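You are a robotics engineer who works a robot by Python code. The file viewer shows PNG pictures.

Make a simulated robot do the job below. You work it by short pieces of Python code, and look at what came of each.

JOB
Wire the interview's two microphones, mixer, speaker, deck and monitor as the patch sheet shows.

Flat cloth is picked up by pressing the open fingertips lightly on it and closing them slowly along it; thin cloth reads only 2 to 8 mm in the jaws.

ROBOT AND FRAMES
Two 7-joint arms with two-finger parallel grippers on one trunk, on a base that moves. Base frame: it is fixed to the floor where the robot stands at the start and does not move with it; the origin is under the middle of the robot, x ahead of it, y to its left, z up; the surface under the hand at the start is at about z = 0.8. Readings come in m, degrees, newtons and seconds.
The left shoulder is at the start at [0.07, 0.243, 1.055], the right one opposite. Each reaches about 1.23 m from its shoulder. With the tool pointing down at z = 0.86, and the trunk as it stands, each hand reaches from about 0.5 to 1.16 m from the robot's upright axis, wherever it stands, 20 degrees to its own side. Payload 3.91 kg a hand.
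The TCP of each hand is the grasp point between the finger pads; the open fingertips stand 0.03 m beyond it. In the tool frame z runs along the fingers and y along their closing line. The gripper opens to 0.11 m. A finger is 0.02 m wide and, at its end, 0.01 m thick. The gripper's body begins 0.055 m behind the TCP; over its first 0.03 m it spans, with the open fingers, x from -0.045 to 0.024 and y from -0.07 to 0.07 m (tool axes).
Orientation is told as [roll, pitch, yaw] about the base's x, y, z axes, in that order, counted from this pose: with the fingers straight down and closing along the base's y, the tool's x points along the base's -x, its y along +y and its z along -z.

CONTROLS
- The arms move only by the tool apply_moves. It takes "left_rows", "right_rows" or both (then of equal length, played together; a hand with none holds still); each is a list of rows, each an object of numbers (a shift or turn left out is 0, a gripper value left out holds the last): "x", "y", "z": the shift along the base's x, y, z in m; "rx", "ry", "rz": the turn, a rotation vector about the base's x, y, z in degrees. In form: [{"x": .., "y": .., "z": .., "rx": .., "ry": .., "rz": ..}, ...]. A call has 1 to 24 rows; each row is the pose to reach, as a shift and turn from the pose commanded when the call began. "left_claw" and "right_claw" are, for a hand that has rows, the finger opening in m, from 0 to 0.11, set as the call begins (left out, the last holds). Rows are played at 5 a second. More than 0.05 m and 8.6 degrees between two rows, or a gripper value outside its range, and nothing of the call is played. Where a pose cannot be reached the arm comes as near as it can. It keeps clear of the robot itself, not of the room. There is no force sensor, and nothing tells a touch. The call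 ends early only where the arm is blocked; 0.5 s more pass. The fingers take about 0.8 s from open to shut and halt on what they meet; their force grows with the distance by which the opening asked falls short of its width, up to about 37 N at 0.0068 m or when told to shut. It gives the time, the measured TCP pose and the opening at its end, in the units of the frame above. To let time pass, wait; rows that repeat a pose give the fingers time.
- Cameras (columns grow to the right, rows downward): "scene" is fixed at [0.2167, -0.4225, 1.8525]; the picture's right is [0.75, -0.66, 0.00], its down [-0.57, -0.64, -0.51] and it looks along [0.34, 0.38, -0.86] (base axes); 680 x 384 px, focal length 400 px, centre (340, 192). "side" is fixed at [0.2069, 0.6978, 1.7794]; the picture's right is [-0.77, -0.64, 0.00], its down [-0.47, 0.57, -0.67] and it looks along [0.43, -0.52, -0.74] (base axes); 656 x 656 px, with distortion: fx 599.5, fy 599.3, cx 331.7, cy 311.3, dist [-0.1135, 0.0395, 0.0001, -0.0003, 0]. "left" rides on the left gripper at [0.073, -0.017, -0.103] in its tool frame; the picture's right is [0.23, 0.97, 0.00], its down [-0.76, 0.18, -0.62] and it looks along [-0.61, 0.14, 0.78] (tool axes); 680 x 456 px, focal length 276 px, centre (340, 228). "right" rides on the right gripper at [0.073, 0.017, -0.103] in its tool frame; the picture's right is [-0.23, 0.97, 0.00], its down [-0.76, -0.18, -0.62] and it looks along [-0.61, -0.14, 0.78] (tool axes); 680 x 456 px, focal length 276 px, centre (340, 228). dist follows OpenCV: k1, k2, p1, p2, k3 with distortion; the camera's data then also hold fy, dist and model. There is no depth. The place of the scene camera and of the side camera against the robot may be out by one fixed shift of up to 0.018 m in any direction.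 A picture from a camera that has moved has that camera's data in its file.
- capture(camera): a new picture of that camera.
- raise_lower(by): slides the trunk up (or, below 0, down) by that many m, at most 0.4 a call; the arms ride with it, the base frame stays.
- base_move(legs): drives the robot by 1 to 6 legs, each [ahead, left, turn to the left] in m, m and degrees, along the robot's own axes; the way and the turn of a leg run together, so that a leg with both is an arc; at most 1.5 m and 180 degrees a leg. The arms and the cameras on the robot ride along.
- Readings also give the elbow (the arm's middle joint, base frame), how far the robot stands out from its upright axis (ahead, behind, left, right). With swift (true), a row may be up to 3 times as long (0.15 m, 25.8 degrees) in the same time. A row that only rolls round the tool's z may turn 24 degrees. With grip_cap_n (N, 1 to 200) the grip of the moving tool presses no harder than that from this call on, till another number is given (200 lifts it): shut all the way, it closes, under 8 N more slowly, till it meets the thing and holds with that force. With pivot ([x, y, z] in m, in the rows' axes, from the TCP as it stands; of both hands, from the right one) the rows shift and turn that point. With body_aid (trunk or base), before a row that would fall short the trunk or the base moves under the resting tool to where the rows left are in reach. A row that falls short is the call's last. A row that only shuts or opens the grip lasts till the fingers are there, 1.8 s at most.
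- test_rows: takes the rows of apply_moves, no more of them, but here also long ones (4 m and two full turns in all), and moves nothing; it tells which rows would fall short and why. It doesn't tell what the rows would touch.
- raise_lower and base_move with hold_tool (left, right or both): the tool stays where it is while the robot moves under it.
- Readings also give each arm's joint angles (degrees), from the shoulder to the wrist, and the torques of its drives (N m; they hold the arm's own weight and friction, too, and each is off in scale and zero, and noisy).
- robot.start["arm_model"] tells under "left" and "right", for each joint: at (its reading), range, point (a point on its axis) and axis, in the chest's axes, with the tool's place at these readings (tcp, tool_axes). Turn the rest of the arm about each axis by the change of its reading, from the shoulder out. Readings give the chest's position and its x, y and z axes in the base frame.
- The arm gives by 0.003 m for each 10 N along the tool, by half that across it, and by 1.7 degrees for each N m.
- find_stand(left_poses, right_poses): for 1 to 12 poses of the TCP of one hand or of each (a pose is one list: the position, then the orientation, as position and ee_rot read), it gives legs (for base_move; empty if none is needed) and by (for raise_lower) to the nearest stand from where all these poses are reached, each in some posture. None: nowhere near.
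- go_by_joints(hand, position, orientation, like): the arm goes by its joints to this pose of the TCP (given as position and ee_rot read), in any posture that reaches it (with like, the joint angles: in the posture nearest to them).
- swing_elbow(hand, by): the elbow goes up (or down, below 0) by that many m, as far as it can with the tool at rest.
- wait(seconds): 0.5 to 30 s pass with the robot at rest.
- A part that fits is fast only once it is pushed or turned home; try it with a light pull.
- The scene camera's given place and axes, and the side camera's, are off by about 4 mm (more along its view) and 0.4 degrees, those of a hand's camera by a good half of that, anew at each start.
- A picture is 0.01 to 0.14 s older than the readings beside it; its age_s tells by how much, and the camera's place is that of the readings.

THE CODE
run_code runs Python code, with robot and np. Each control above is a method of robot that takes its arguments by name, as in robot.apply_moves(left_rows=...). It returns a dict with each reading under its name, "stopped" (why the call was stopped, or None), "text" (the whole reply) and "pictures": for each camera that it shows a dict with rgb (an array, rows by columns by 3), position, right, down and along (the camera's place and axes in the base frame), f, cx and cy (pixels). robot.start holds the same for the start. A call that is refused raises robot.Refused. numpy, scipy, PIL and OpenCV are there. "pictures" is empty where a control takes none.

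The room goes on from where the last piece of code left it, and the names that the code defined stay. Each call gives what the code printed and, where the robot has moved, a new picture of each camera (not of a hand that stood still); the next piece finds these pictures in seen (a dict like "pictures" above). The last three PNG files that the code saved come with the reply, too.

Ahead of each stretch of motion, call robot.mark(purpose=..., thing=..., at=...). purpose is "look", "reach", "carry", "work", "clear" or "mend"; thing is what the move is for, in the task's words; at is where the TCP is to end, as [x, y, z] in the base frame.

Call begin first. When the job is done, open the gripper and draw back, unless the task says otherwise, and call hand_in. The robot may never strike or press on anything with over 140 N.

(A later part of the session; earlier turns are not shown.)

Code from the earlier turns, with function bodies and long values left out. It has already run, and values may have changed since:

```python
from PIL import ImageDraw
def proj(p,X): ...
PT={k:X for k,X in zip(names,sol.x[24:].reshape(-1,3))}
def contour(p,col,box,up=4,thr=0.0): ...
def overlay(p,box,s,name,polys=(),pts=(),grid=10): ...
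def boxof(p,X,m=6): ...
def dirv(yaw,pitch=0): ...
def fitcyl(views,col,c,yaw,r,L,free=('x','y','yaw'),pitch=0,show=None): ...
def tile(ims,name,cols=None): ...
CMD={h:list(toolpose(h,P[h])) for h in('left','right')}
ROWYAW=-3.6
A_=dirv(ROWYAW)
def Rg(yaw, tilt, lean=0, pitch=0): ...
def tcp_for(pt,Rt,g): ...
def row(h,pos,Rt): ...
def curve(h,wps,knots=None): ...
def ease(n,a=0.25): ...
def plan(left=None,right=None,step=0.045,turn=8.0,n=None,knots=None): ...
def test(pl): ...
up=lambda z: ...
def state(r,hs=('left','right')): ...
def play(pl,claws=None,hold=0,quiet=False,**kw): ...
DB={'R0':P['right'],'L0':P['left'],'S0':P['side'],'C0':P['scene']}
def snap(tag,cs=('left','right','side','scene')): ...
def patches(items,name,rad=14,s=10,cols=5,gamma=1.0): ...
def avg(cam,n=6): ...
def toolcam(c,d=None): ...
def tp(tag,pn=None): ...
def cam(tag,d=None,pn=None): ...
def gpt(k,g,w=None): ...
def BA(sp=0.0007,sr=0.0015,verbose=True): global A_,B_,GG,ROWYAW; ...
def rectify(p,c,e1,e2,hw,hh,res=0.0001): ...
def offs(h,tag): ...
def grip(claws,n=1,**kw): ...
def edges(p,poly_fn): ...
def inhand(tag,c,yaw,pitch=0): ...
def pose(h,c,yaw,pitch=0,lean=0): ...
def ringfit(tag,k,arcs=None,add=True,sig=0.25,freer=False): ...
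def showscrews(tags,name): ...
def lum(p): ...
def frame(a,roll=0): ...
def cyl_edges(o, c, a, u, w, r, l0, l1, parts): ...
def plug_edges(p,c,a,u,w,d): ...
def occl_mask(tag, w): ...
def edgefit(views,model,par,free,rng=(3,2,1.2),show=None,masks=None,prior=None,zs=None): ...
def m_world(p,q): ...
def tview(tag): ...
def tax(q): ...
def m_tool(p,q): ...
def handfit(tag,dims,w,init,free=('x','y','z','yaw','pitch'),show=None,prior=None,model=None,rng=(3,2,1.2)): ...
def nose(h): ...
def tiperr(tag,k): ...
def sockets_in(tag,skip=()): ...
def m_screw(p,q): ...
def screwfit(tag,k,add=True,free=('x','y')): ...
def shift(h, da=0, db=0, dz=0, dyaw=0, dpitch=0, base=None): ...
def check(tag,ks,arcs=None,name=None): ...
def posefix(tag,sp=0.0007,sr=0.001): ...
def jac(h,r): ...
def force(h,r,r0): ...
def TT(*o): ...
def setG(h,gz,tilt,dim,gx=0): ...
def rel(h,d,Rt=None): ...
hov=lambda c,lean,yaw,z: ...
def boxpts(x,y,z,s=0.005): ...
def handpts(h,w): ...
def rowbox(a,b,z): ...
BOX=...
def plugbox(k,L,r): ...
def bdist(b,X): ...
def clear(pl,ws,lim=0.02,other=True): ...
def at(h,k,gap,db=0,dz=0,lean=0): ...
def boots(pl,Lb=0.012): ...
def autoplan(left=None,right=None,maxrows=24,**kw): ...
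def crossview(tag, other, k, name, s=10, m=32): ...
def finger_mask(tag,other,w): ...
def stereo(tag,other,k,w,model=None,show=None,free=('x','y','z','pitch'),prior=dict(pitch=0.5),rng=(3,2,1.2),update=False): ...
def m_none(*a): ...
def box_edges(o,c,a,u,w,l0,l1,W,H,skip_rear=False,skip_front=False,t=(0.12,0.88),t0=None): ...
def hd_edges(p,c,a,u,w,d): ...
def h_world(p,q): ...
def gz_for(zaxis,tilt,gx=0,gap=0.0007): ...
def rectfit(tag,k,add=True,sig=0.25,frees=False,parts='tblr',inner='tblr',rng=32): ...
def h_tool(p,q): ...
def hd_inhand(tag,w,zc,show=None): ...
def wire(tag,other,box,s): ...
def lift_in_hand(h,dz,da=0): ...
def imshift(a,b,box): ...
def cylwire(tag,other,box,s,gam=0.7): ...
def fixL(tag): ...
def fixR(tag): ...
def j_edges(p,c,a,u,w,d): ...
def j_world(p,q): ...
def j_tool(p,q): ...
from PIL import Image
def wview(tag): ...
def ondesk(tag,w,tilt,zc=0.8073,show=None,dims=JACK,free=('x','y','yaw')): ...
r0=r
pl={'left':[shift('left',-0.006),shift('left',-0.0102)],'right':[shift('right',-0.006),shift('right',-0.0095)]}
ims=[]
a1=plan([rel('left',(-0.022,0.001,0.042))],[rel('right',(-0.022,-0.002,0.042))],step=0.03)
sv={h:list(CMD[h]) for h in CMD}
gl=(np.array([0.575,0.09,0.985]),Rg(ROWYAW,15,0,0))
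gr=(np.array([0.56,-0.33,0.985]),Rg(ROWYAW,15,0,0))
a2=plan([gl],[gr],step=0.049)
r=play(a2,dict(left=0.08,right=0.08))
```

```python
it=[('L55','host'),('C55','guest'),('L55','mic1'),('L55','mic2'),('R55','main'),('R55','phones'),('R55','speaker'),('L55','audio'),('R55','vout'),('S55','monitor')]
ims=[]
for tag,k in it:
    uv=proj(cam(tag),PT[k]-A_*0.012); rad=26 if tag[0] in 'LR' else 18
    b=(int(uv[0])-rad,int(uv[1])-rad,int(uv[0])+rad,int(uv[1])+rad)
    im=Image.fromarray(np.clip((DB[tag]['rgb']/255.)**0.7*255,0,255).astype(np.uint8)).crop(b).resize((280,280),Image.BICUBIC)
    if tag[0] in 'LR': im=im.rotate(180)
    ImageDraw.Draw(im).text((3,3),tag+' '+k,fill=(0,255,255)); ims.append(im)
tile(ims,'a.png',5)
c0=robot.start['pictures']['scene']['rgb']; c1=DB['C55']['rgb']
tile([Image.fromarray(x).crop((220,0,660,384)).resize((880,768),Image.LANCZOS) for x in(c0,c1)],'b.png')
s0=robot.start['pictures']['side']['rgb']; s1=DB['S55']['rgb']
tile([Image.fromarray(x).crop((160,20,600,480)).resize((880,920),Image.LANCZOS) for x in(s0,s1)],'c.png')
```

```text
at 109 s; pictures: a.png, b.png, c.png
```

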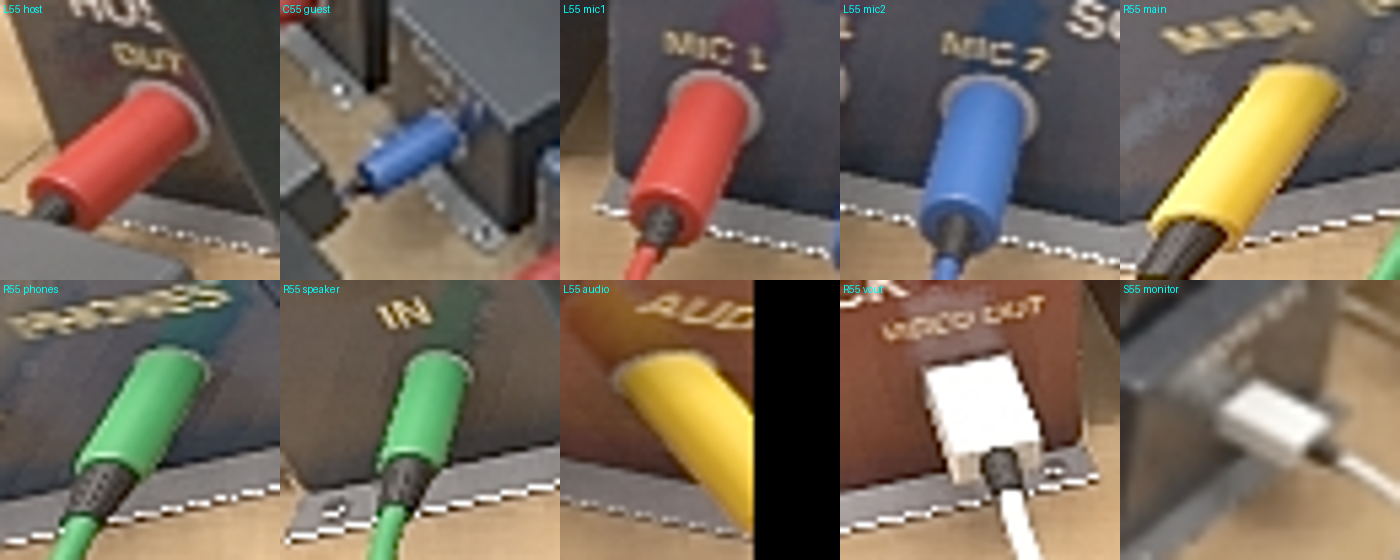

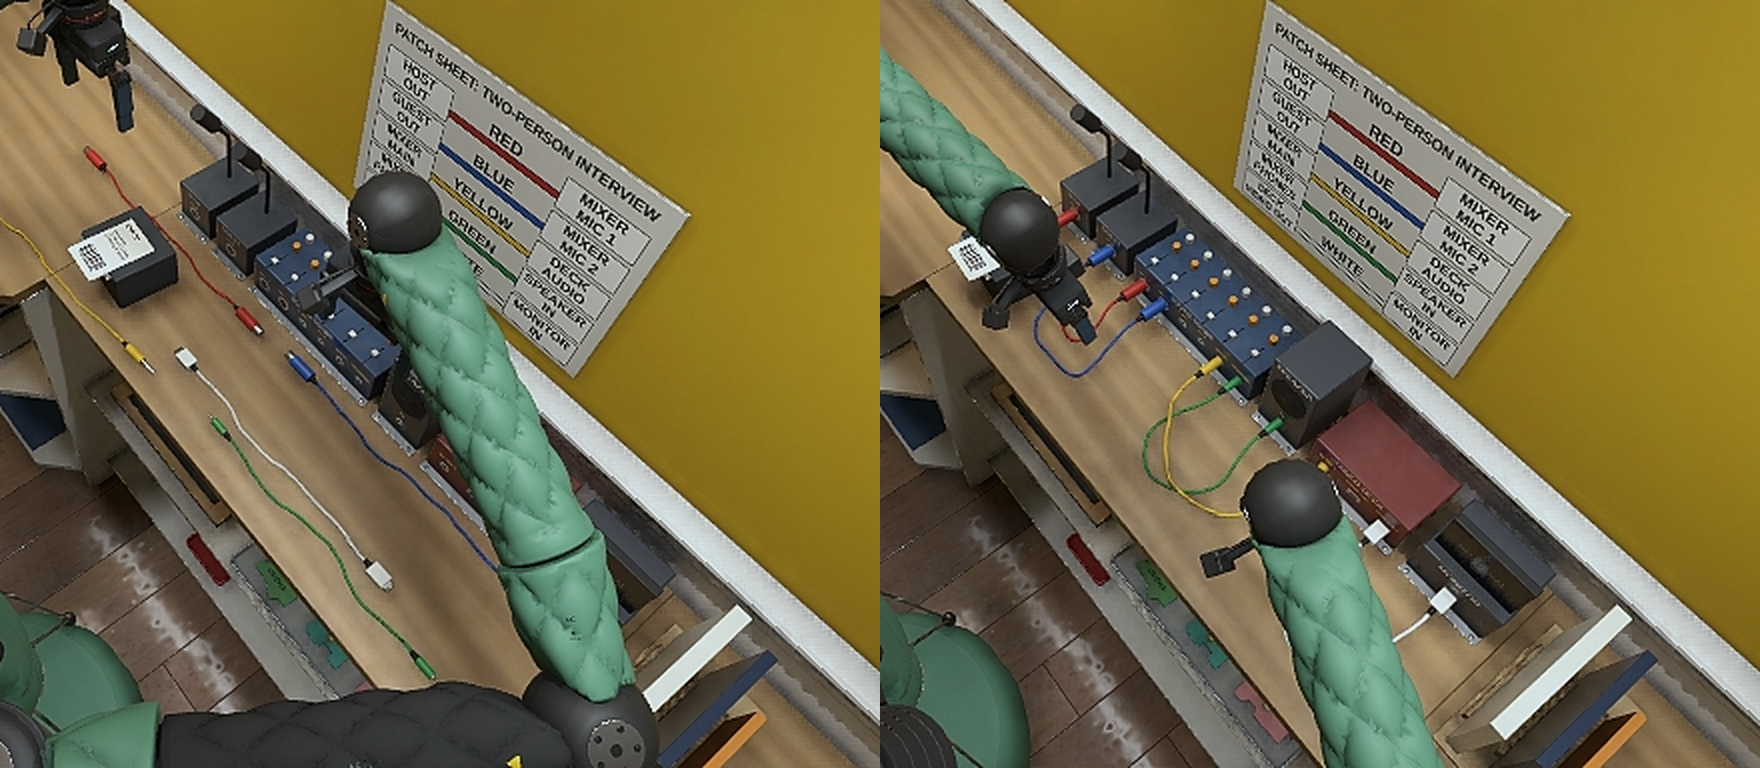

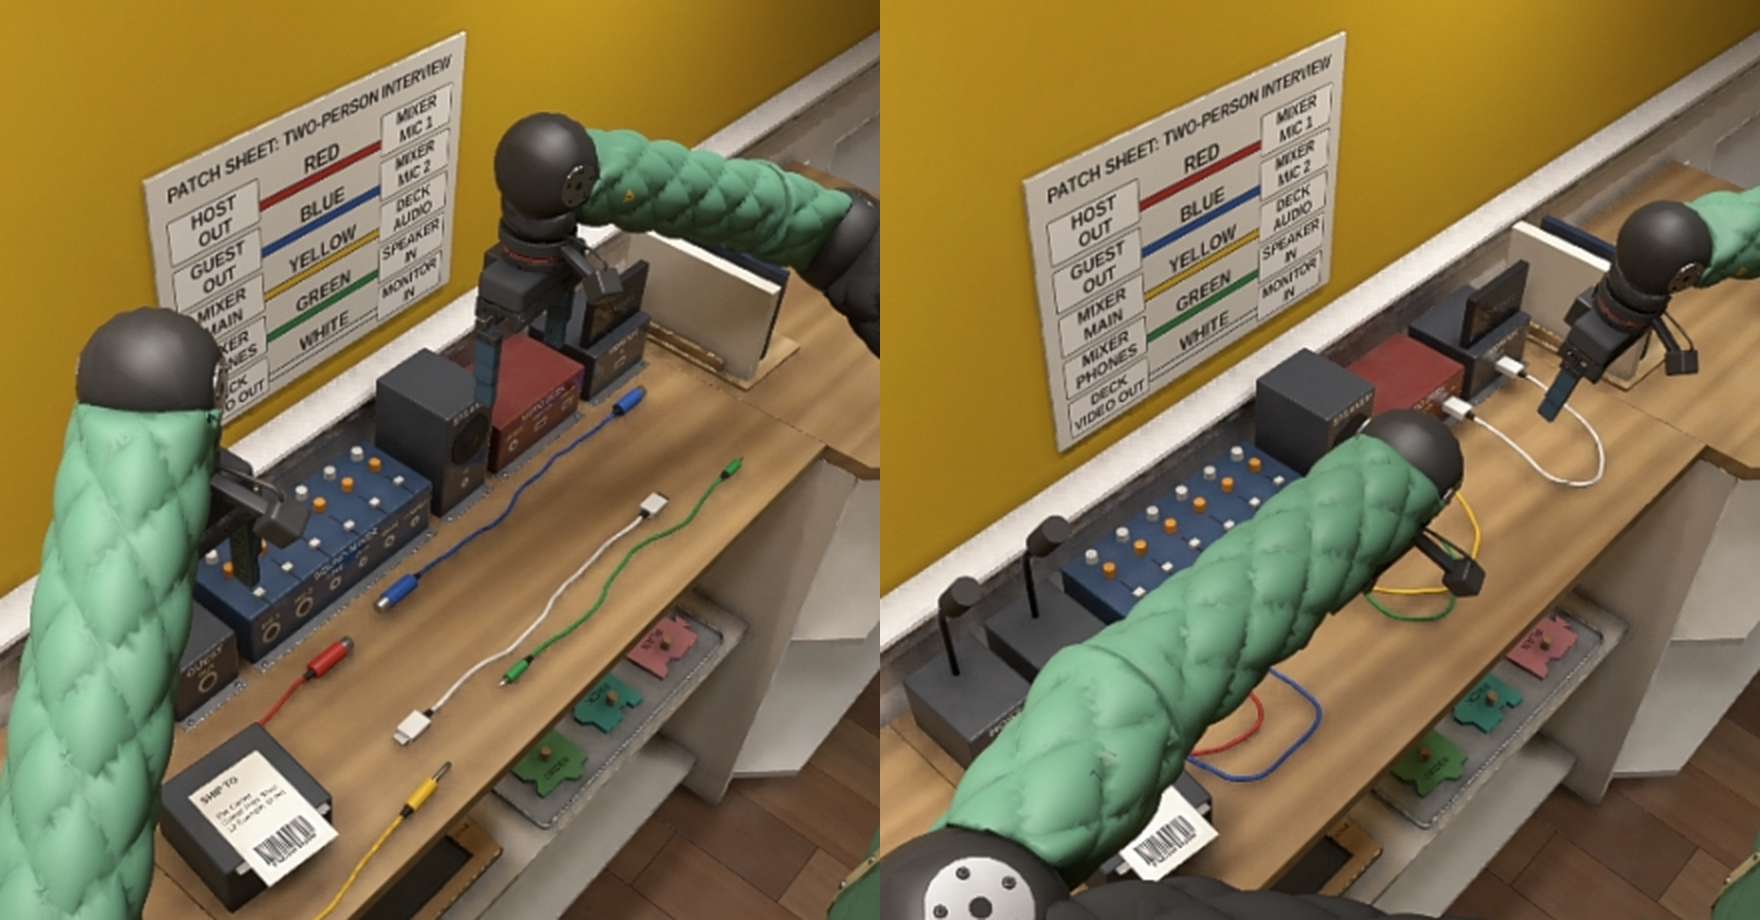

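Request:
hand_in()

```text
Handed in.
```

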